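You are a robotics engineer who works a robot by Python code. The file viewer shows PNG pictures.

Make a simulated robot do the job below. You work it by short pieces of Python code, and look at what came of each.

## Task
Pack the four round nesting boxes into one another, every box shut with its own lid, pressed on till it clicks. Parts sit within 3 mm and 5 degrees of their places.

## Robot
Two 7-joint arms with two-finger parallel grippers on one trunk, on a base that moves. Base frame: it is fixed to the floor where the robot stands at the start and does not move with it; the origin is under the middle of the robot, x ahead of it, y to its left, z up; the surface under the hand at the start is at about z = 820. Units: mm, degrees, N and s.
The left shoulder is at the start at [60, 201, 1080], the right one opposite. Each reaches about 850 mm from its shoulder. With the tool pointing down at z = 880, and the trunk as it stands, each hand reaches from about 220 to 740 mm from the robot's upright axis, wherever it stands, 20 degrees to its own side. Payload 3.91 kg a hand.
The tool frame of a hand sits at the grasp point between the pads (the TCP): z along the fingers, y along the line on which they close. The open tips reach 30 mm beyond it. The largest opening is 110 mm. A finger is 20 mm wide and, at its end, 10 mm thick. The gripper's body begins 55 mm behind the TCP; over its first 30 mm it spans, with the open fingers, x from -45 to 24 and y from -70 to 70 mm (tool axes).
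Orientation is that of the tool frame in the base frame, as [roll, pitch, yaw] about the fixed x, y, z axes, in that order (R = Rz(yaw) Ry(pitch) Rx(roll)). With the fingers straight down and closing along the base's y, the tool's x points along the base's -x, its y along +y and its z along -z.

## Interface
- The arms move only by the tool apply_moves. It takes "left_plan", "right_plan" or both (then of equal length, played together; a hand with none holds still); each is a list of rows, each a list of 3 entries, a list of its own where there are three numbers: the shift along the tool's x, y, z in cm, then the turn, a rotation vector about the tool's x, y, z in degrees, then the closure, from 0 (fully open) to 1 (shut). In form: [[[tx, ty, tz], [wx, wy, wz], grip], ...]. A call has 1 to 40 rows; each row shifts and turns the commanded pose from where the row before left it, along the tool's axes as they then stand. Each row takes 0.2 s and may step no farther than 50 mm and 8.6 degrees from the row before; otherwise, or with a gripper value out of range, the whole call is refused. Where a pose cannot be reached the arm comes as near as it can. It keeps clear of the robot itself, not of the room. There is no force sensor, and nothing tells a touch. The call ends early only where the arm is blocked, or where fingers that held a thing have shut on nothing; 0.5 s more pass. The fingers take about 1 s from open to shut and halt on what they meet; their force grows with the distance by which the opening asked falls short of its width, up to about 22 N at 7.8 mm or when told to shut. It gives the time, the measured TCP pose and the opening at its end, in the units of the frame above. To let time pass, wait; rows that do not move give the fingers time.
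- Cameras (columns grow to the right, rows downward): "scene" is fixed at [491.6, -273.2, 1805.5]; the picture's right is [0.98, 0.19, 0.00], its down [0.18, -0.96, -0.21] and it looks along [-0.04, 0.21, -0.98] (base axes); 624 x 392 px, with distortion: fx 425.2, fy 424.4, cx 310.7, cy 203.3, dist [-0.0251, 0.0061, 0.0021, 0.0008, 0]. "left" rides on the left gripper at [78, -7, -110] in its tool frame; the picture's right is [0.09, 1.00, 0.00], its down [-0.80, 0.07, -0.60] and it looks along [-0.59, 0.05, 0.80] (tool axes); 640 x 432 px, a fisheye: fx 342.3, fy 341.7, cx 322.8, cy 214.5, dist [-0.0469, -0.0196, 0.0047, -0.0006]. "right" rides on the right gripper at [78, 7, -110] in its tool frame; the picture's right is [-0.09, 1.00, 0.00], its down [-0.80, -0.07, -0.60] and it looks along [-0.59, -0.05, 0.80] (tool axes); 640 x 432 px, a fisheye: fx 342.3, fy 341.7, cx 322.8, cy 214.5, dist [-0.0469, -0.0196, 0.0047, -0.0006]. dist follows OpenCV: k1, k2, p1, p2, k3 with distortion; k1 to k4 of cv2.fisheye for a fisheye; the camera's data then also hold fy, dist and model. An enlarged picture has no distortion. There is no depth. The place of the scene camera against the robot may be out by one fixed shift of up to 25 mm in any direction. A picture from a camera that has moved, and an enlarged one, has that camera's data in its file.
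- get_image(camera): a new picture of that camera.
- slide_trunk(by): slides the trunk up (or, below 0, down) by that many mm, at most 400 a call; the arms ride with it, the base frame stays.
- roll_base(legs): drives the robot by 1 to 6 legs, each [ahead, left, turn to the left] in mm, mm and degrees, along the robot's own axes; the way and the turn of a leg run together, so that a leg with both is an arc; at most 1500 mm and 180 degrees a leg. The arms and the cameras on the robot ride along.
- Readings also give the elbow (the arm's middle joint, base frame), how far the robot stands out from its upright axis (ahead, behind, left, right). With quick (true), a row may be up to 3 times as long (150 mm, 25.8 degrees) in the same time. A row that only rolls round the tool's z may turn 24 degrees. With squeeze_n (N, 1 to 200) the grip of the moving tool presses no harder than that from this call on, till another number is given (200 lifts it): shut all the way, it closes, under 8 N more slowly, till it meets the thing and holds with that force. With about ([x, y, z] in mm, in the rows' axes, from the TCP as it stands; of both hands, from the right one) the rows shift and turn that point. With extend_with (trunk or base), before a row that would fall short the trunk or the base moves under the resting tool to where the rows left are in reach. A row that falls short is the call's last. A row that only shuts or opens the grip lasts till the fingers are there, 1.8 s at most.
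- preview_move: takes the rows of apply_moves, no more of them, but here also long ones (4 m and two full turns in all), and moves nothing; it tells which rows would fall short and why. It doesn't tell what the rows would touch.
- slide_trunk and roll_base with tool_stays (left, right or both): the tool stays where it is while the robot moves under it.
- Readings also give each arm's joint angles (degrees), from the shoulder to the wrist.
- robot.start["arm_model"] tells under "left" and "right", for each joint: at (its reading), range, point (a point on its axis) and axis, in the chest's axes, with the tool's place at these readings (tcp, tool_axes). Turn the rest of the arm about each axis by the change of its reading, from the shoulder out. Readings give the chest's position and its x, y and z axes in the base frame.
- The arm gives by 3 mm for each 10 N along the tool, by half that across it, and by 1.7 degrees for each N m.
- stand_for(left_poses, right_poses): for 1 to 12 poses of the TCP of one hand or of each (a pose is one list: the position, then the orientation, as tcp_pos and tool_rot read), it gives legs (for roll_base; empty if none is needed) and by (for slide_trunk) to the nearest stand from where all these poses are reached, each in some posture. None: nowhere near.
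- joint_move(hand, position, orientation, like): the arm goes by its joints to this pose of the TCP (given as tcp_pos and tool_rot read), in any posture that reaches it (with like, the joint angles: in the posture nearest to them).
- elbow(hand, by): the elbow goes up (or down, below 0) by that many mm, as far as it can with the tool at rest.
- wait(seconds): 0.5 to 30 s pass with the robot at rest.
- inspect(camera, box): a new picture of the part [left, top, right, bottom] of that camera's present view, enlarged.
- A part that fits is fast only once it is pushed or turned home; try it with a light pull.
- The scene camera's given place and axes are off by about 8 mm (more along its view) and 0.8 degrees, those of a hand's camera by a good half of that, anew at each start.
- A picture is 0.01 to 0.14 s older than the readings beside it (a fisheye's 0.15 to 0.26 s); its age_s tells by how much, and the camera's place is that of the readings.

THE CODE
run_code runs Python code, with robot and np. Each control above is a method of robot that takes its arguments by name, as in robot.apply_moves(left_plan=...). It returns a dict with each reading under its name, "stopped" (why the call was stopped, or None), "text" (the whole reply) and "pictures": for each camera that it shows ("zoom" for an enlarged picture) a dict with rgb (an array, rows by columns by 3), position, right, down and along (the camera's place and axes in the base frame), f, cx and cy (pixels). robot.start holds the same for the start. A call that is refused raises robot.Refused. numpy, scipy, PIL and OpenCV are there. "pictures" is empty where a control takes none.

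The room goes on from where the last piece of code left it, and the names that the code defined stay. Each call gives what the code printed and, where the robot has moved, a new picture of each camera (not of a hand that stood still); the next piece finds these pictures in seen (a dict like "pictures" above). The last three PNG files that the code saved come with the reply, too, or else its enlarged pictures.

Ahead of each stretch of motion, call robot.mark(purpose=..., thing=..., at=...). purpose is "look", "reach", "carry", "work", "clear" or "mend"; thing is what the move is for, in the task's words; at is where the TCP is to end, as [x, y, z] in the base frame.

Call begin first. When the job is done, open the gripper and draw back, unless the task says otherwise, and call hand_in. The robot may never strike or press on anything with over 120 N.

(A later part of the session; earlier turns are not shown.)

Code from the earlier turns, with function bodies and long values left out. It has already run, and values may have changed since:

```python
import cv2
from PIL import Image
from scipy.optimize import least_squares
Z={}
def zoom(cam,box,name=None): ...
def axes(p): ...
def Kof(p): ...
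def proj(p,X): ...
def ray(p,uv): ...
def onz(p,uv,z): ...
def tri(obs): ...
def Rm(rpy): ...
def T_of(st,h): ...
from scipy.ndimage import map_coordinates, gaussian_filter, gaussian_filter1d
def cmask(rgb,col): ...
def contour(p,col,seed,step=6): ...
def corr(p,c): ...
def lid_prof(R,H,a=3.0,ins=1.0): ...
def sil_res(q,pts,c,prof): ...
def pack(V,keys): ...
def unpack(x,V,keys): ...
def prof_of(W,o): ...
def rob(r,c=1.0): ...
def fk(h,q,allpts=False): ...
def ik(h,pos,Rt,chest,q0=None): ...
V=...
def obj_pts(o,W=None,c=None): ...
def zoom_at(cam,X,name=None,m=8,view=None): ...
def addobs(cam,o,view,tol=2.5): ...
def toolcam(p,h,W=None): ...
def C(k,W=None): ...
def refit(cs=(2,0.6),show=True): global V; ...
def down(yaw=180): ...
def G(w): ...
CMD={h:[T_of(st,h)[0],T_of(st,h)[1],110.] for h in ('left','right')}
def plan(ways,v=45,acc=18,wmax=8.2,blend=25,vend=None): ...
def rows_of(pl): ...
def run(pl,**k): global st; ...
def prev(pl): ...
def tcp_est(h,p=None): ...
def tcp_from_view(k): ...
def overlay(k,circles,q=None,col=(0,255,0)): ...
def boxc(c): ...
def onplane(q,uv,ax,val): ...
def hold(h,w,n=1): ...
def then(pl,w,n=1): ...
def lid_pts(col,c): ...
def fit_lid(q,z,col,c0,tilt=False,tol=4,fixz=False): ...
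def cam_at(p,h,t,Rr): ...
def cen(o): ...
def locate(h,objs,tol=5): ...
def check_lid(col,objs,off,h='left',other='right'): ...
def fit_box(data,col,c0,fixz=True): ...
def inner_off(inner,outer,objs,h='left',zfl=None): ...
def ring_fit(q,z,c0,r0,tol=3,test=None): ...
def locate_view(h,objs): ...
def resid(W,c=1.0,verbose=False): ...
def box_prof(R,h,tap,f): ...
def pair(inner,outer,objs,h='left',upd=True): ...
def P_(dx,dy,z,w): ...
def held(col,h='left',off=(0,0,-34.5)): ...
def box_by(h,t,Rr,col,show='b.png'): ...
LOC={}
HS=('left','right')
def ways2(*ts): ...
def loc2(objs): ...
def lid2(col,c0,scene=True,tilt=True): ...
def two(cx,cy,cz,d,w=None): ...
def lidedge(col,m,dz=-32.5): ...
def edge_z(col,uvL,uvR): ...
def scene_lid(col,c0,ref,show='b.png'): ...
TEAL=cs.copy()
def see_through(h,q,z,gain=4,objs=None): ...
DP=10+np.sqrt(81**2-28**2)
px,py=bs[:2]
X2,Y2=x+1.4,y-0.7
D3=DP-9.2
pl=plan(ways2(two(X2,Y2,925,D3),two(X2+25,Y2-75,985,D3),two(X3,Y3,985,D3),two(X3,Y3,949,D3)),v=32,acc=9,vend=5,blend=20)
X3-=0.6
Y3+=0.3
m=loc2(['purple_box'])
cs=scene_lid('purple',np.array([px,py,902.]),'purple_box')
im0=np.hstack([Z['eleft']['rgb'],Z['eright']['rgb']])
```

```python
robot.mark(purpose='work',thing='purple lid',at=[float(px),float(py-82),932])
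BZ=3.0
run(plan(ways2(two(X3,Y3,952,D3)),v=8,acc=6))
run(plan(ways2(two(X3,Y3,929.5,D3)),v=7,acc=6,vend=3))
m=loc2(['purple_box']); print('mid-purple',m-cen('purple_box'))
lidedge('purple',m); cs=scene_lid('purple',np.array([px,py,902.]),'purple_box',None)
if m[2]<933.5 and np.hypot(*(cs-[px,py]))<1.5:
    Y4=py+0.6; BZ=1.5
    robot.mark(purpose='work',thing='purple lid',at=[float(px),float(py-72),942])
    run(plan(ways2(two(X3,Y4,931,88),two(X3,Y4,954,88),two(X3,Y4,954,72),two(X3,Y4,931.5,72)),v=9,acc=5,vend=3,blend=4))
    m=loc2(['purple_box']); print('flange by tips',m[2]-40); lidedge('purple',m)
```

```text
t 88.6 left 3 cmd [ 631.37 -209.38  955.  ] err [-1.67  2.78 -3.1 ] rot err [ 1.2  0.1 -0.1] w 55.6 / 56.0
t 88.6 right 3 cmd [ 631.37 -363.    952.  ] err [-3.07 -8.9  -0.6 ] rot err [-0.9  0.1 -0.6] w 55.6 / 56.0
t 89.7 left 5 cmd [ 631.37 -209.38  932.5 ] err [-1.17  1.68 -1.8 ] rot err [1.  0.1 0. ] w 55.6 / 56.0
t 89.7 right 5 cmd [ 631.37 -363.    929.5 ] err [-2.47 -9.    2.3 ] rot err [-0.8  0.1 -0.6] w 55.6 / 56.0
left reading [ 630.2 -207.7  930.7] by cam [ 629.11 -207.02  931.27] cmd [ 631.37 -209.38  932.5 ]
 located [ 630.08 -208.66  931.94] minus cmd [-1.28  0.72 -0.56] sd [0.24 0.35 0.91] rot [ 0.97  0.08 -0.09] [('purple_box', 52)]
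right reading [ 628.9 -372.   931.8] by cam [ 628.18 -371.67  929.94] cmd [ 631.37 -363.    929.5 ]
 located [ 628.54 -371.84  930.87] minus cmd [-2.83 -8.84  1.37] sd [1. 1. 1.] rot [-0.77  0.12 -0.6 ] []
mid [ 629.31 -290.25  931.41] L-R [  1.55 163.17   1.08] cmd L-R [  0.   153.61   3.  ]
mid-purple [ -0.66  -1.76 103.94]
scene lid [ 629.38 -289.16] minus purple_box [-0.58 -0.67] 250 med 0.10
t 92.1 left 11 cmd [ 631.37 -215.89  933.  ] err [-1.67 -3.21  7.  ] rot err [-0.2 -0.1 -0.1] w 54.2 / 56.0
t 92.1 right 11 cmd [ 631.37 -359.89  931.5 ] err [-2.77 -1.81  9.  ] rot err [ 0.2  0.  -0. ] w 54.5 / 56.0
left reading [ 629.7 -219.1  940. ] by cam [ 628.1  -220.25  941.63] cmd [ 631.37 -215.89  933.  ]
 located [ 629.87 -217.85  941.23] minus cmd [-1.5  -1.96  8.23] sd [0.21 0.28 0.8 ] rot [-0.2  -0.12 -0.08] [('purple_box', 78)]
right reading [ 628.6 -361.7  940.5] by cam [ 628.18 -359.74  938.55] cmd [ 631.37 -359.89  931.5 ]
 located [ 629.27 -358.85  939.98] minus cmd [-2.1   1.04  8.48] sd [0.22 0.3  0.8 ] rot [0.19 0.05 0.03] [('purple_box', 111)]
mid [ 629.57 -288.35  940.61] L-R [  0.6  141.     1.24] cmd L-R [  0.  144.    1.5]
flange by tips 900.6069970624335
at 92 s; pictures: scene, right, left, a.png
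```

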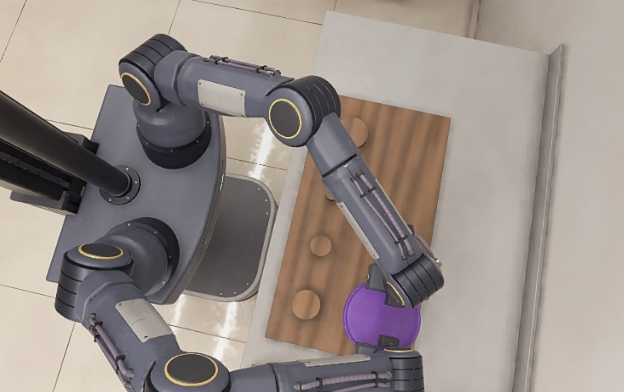

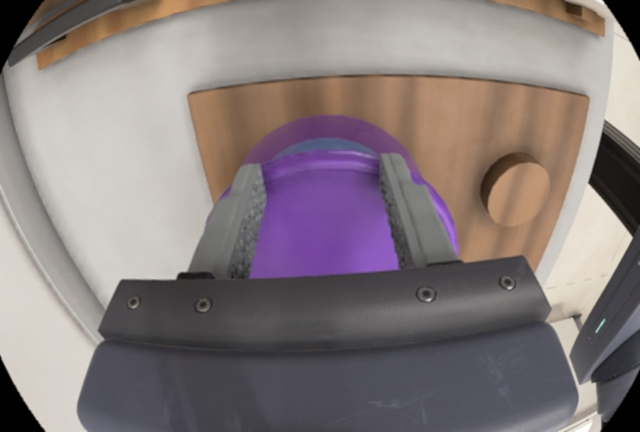

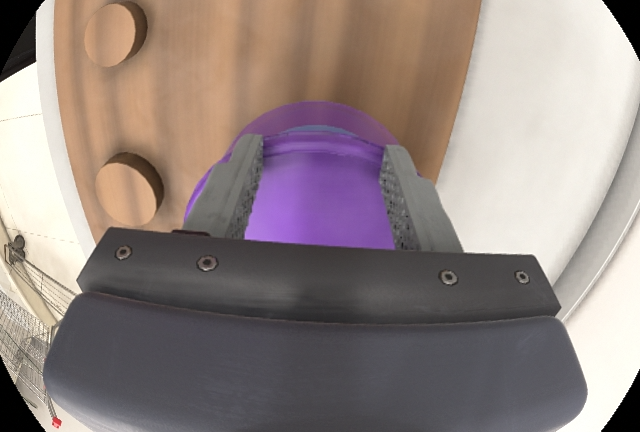

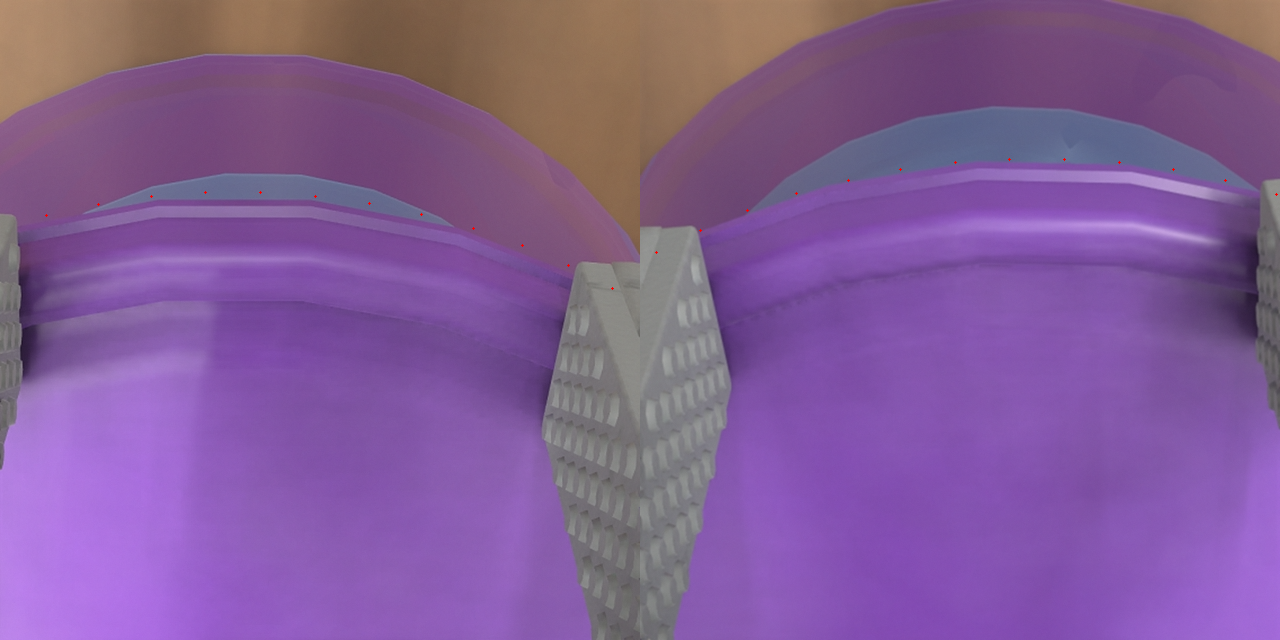

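```python
robot.mark(purpose='work',thing='purple lid',at=[float(px),float(py-82),939])
BZ=2.0
run(plan(ways2(two(X3,Y4,953,72),two(X3,Y4,953,89),two(X3,Y4,933.5,89)),v=9,acc=6,vend=4,blend=3))
m=loc2(['purple_box'])
BZ=3.0
run(plan(ways2(two(X3,Y4,933.5,78)),v=4,acc=3))
m=loc2(['purple_box']); lidedge('purple',m); im0=np.hstack([Z['eleft']['rgb'],Z['eright']['rgb']])
BZ=3.5
run(plan(ways2(two(X3,Y4,941,78)),v=4,acc=4))
for h in HS: LOC[h]=tcp_est(h)
lidedge('purple',m); Image.fromarray(np.vstack([im0[60:480],np.hstack([Z['eleft']['rgb'],Z['eright']['rgb']])[60:480]])).save('a.png')
```

```text
t 95.1 left 9 cmd [ 631.37 -198.89  935.5 ] err [-2.07 -1.71 -2.4 ] rot err [ 0.2 -0.  -0.1] w 54.7 / 56.0
t 95.1 right 9 cmd [ 631.37 -376.89  933.5 ] err [-2.17 -0.01  0.9 ] rot err [ 0.1  0.2 -0.1] w 55.0 / 56.0
left reading [ 629.3 -200.6  933.1] by cam [ 627.51 -200.27  934.62] cmd [ 631.37 -198.89  935.5 ]
 located [ 628.96 -199.63  933.7 ] minus cmd [-2.4  -0.74 -1.8 ] sd [0.24 0.38 0.89] rot [ 0.14  0.01 -0.12] [('purple_box', 52)]
right reading [ 629.2 -376.9  934.4] by cam [ 628.25 -377.23  933.48] cmd [ 631.37 -376.89  933.5 ]
 located [ 628.73 -377.06  933.94] minus cmd [-2.64 -0.17  0.44] sd [1. 1. 1.] rot [ 0.15  0.19 -0.08] []
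mid [ 628.84 -288.35  933.82] L-R [  0.24 177.43  -0.24] cmd L-R [  0. 178.   2.]
t 96.4 left 5 cmd [ 631.37 -209.89  936.5 ] err [-2.07  5.19 -4.4 ] rot err [0.9 0.2 0.1] w 54.7 / 56.0
t 96.4 right 5 cmd [ 631.37 -365.89  933.5 ] err [-4.27 -6.11  0.1 ] rot err [-0.5  0.  -0.6] w 55.3 / 56.0
left reading [ 629.3 -204.7  932.1] by cam [ 629.49 -205.78  933.76] cmd [ 631.37 -209.89  936.5 ]
 located [ 629.58 -206.49  933.58] minus cmd [-1.79  3.4  -2.92] sd [0.24 0.36 0.91] rot [0.82 0.14 0.12] [('purple_box', 52)]
right reading [ 627.1 -372.   933.6] by cam [ 628.55 -372.05  934.73] cmd [ 631.37 -365.89  933.5 ]
 located [ 628.71 -370.55  935.1 ] minus cmd [-2.65 -4.66  1.6 ] sd [0.23 0.38 0.88] rot [-0.54  0.06 -0.59] [('purple_box', 57)]
mid [ 629.15 -288.52  934.34] L-R [  0.86 164.07  -1.52] cmd L-R [  0. 156.   3.]
t 97.3 left 3 cmd [ 631.37 -209.89  944.5 ] err [-2.47  4.69 -3.9 ] rot err [1.  0.1 0.2] w 54.7 / 56.0
t 97.3 right 3 cmd [ 631.37 -365.89  941.  ] err [-3.67 -4.91 -1.6 ] rot err [-0.6  0.  -0.5] w 55.3 / 56.0
left reading [ 628.9 -205.2  940.6] by cam [ 628.85 -206.5   941.01] cmd [ 631.37 -209.89  944.5 ]
right reading [ 627.7 -370.8  939.4] by cam [ 629.5  -371.1   937.31] cmd [ 631.37 -365.89  941.  ]
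at 97 s; pictures: scene, right, left, a.png
```

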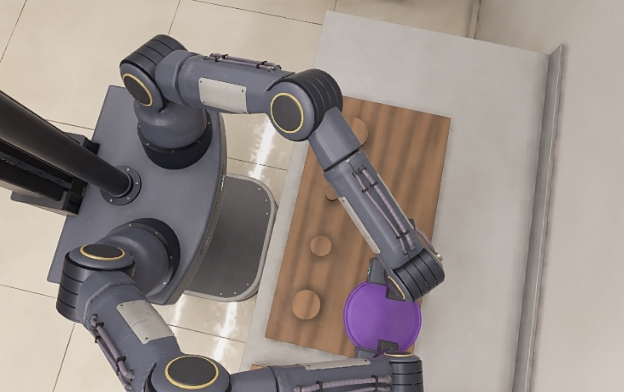

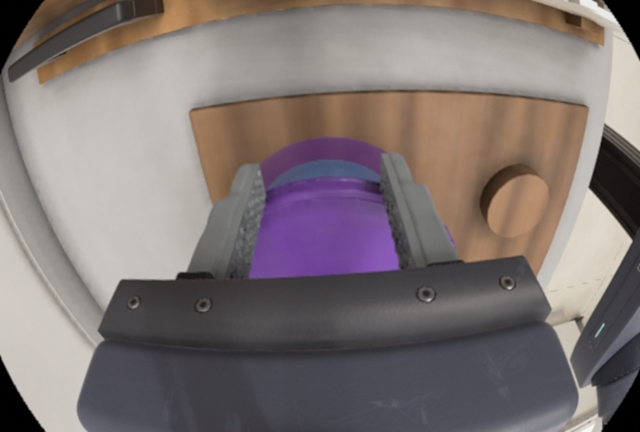

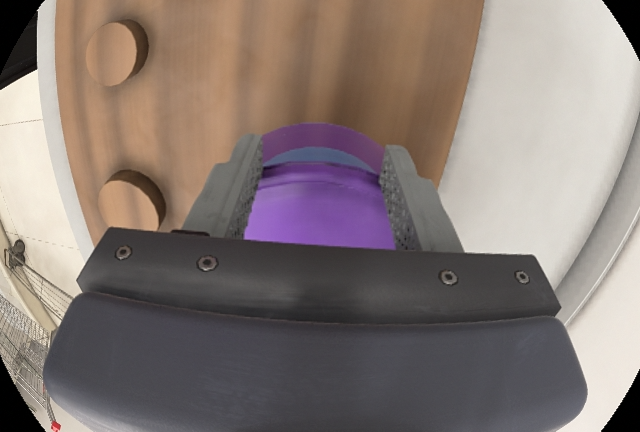

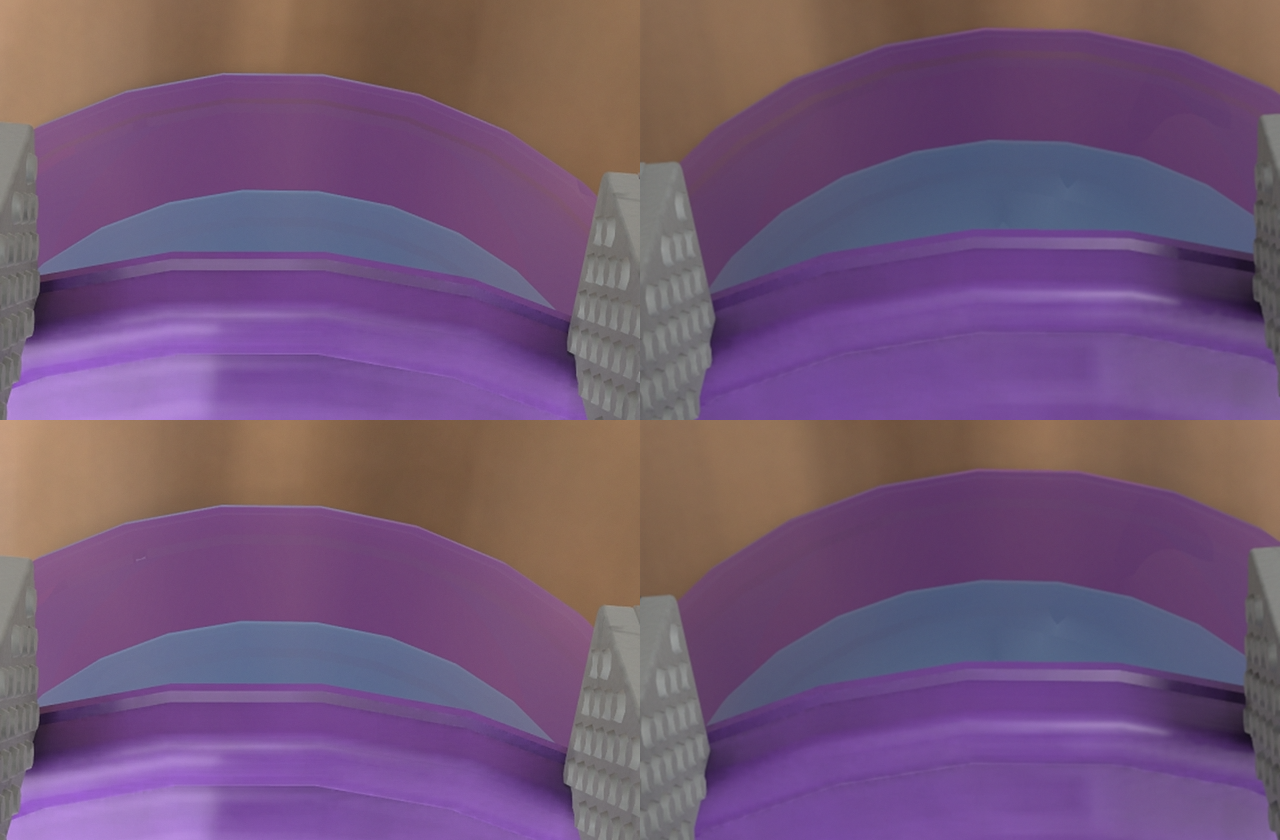

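```python
BZ=2.5
robot.mark(purpose='carry',thing='purple box',at=[float(px),float(py-82),934])
run(plan(ways2(two(X3,Y4,932,78)),v=4,acc=3))
robot.mark(purpose='clear',thing='purple box',at=[390,float(Y4-97),978])
pl=plan(ways2(two(X3,Y4,932.5,94),two(X3-10,Y4,972,97),two(390,Y4,978,97)),v=40,acc=10,vend=14,blend=7)
prev(pl); run(pl)
zs=zoom_at('scene',obj_pts('purple_box'),'tmps',m=6)
cs=scene_lid('purple',np.array([px,py,901.5]),'purple_box')
sh=cs-np.array([px,py]); V['purple_box']=np.r_[cs,V['purple_box'][2:]]; TEAL=TEAL+sh
m=loc2(['purple_box'])
Image.fromarray(np.hstack([Z['tmp_'+h+'purple_box']['rgb'] for h in HS])).save('a.png')
Image.fromarray(np.hstack([see_through(h,cam_at(Z['tmp_'+h+'purple_box'],h,*LOC[h]),Z['tmp_'+h+'purple_box'],3) for h in HS])).save('c.png')
```

```text
t 98.4 left 4 cmd [ 631.37 -209.89  934.5 ] err [-1.87  4.69 -1.4 ] rot err [0.9 0.2 0. ] w 55.2 / 56.0
t 98.4 right 4 cmd [ 631.37 -365.89  932.  ] err [-2.37 -5.91  3.1 ] rot err [-0.6 -0.1 -0.6] w 55.4 / 56.0
every row is in reach
t 101.0 left 11 cmd [ 390.   -190.89  980.5 ] err [-4.   -0.31 -2.  ] rot err [0. 0. 0.] w 54.9 / 56.0
t 101.0 right 11 cmd [ 390.   -384.89  978.  ] err [-4.8  -0.91  1.4 ] rot err [ 0.   0.1 -0.1] w 55.0 / 56.0
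scene lid [ 628.96 -288.18] minus purple_box [-1.01  0.31] 636 med 0.10
left reading [ 386.  -191.2  978.5] by cam [ 385.44 -192.46  979.28] cmd [ 390.   -190.89  980.5 ]
 located [ 387.91 -191.63  978.94] minus cmd [-2.09 -0.74 -1.56] sd [0.48 0.45 0.62] rot [ 0.03 -0.07 -0.01] [('purple_box', 117)]
right reading [ 385.2 -385.8  979.4] by cam [ 385.38 -385.72  979.82] cmd [ 390.   -384.89  978.  ]
 located [ 389.35 -383.37  976.08] minus cmd [-0.65  1.52 -1.92] sd [0.51 0.45 0.47] rot [ 0.02  0.2  -0.05] [('purple_box', 159)]
mid [ 388.63 -287.5   977.51] L-R [ -1.43 191.74   2.86] cmd L-R [  0.  194.    2.5]
at 101 s; pictures: scene, right, left, b.png, a.png, c.png
```

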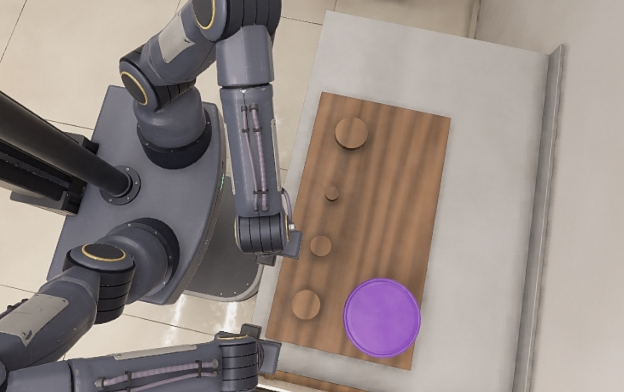

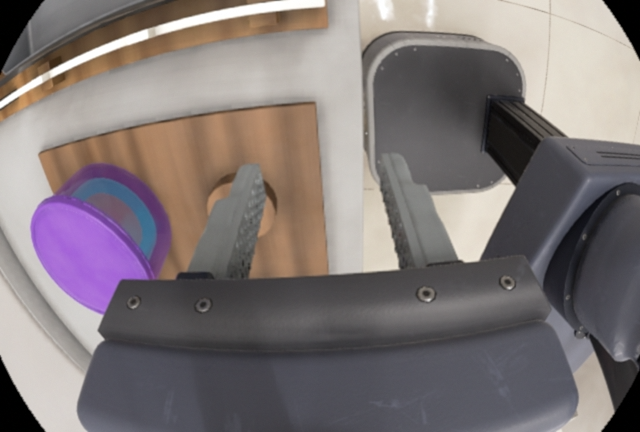

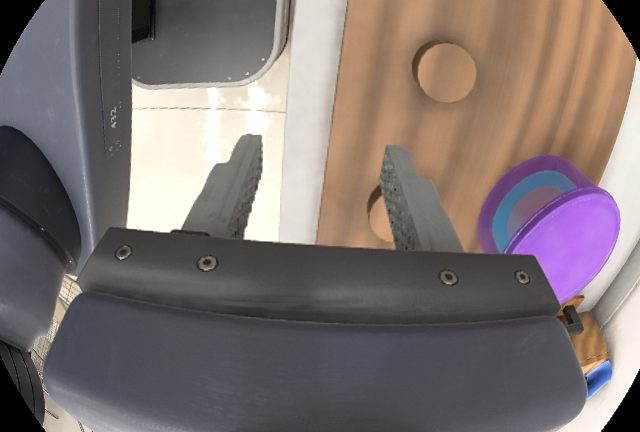

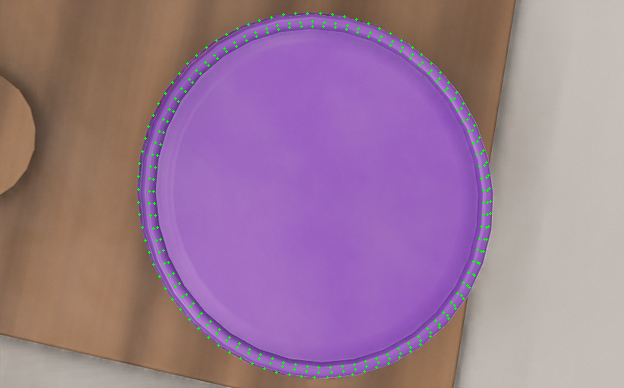

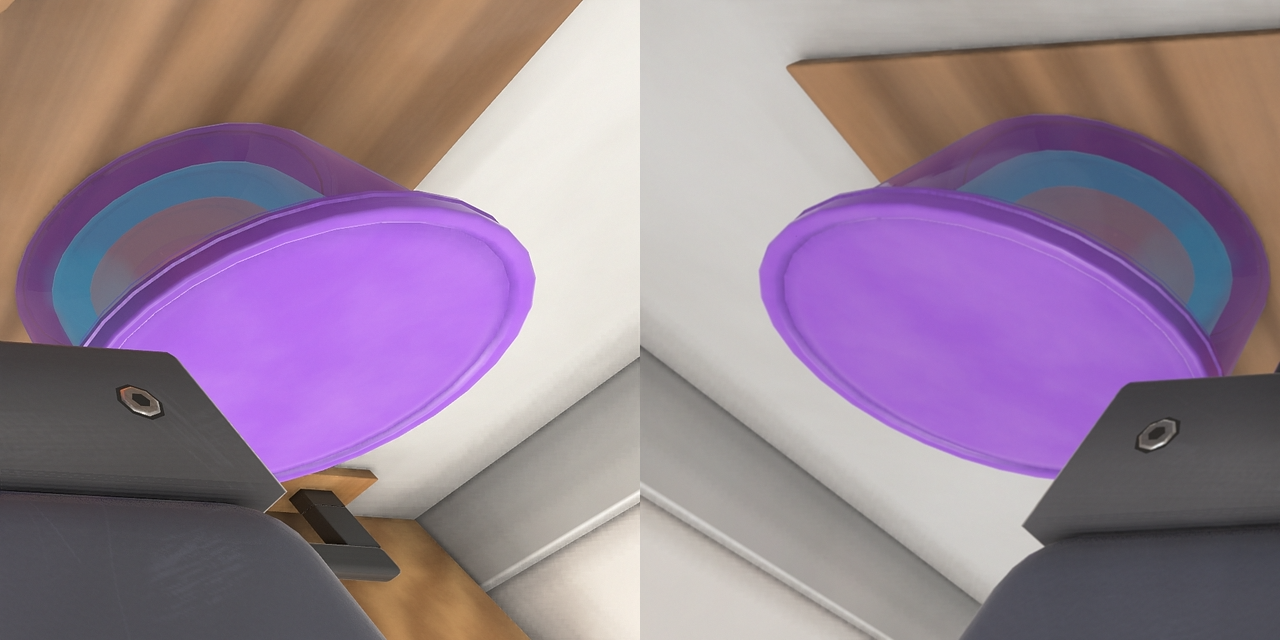

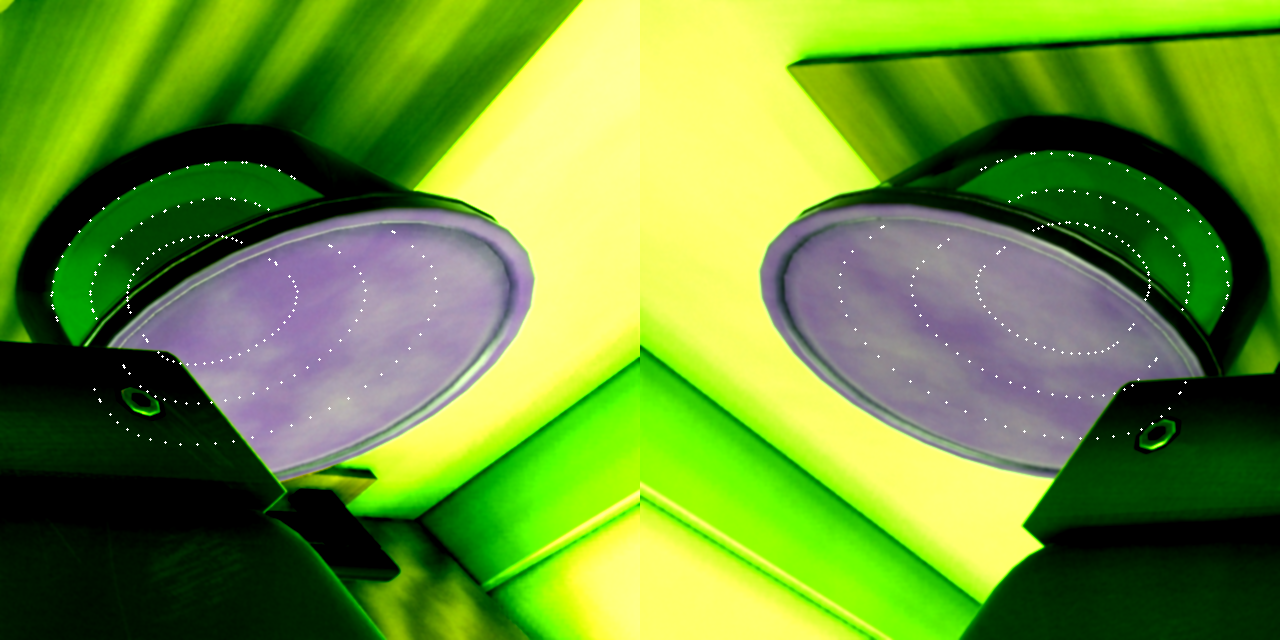

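```python
run({h:[[CMD[h][0],CMD[h][1],110.]] for h in HS})
z0=V['z0'][0]; px,py=V['purple_box'][:2]; rows=[[],[]]
for h in HS:
    t0,R0=tcp_est(h); z=zoom_at(h,obj_pts('purple_box'),'tmp'); q=cam_at(z,h,t0,R0)
    pr=np.r_[prof_of(V,'purple_box'),prof_of(V,'purple_lid')+[0,74]]
    pts=contour(z,'purple',proj(q,[px,py,910])[0],step=4); pts=pts[abs(sil_res(q,pts,cen('purple_box'),pr))<4]
    so=least_squares(lambda x:np.r_[rob(sil_res(cam_at(z,h,t0+x,R0),pts,cen('purple_box'),pr),0.6),x*0.3],np.zeros(3)); print(h,so.x,np.median(abs(so.fun)))
    X=obj_pts('orange_box',c=[px,py,z0+10]); X=X[X[:,2]<z0+25]
    zz=[zoom_at(h,X,'tmp',m=6) for _ in range(4)]; q=cam_at(zz[0],h,t0+so.x,R0)
    im=gaussian_filter(np.mean([a['rgb'].astype(float) for a in zz],0),(1.5,1.5,0))
    d=q['position']-[px,py,0]; d[2]=0; d/=np.linalg.norm(d); u=proj(q,np.array([px,py,z0+15])+d*30)[0].astype(int)
    mu=im[u[1]-8:u[1]+8,u[0]-8:u[0]+8].reshape(-1,3).mean(0); im=np.clip((im-mu)*10+128,0,255).astype(np.uint8); rows[0].append(im[:450].copy())
    for o,k in (('teal_box',5),('orange_box',10),('pink_box',15)):
        for uv in cv2.convexHull(proj(q,obj_pts(o,c=[px,py,z0+k])).astype(np.float32))[:,0]: cv2.circle(im,(int(round(uv[0])),int(round(uv[1]))),2,(0,0,0),-1)
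    rows[1].append(im[:450]); print('px per mm',np.linalg.norm(proj(q,np.array([px,py,z0+15])+d*30)[0]-proj(q,np.array([px,py,z0+15])+d*29)[0]))
Image.fromarray(np.vstack([np.hstack(r) for r in rows])).save('a.png')
```

```text
t 102.2 left 1 cmd [ 390.   -190.89  980.5 ] err [-3.9   0.09 -2.4 ] rot err [ 0.3  0.1 -0.1] w 109.7 / 110.0
t 102.2 right 1 cmd [ 390.   -384.89  978.  ] err [-4.5  -0.71  1.3 ] rot err [ 0.2  0.3 -0.1] w 109.8 / 110.0
left reading [ 386.1 -190.8  978.1] by cam [ 385.37 -192.09  978.78] cmd [ 390.   -190.89  980.5 ]
left [ 3.43 -0.42 -1.75] 0.12430154161374407
px per mm 3.960768230023591
right reading [ 385.5 -385.6  979.3] by cam [ 386.02 -384.51  979.85] cmd [ 390.   -384.89  978.  ]
right [ 3.16  1.47 -1.81] 0.13759323511620078
px per mm 3.8731164144737873
at 102 s; pictures: scene, right, left, a.png
```

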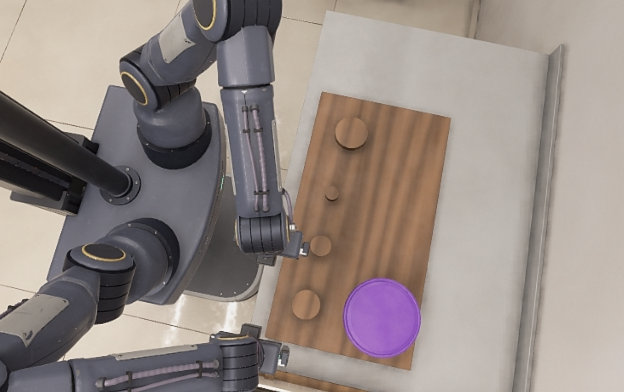

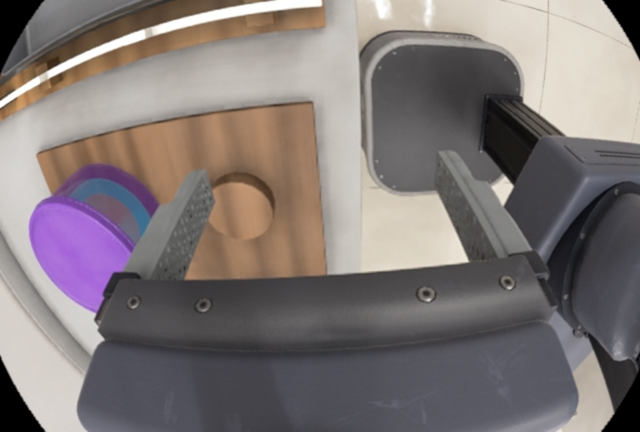

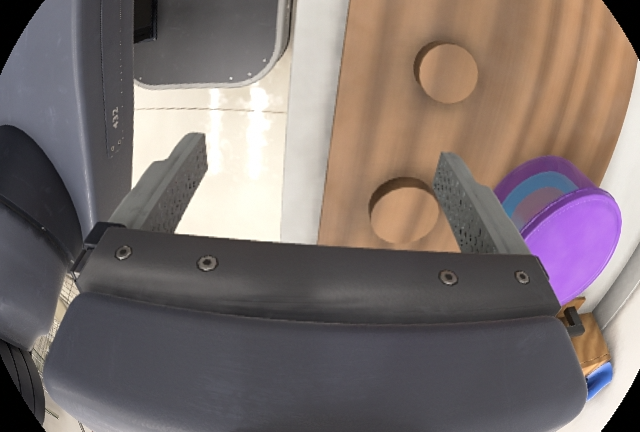

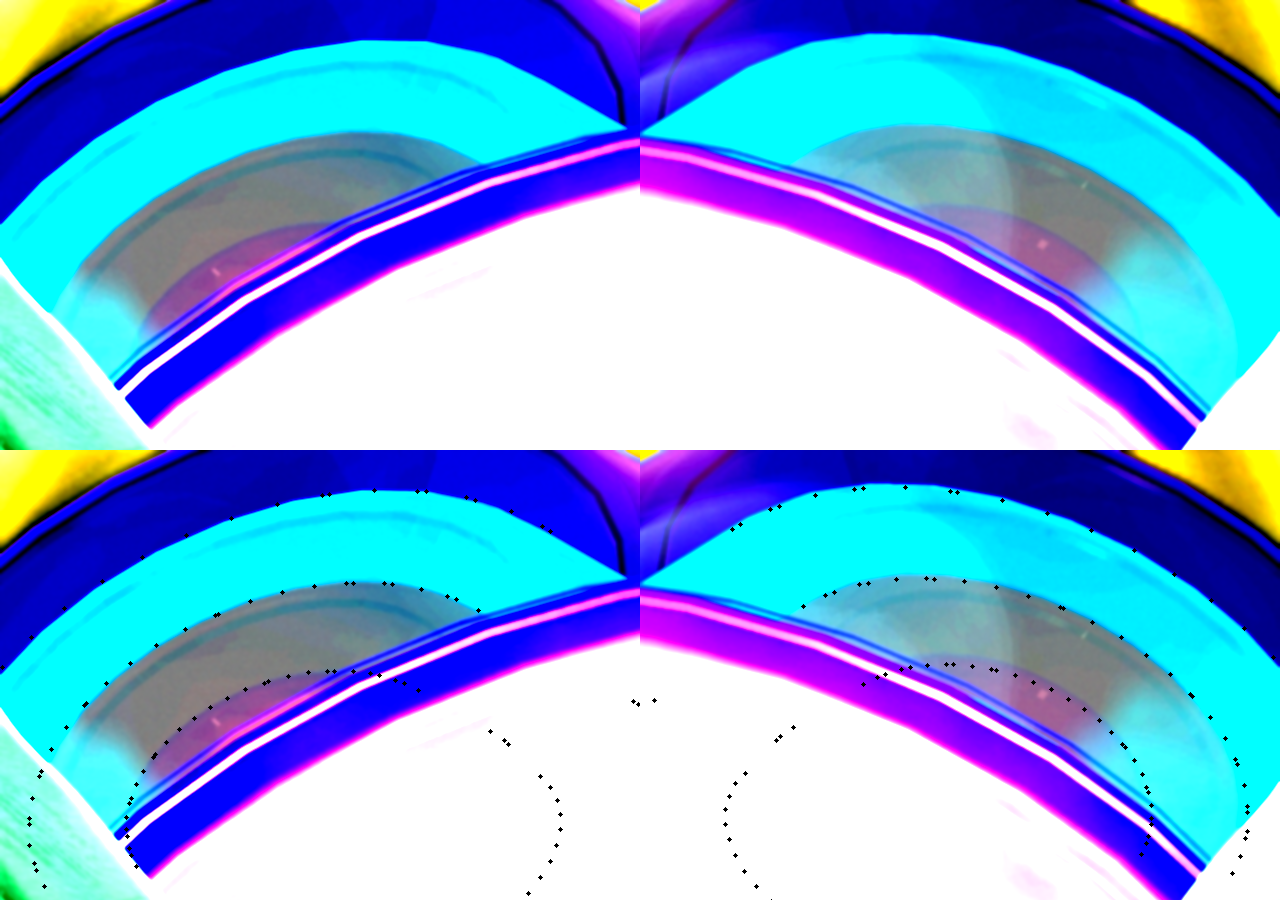

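Request:
hand_in()

```text
Handed in.
```

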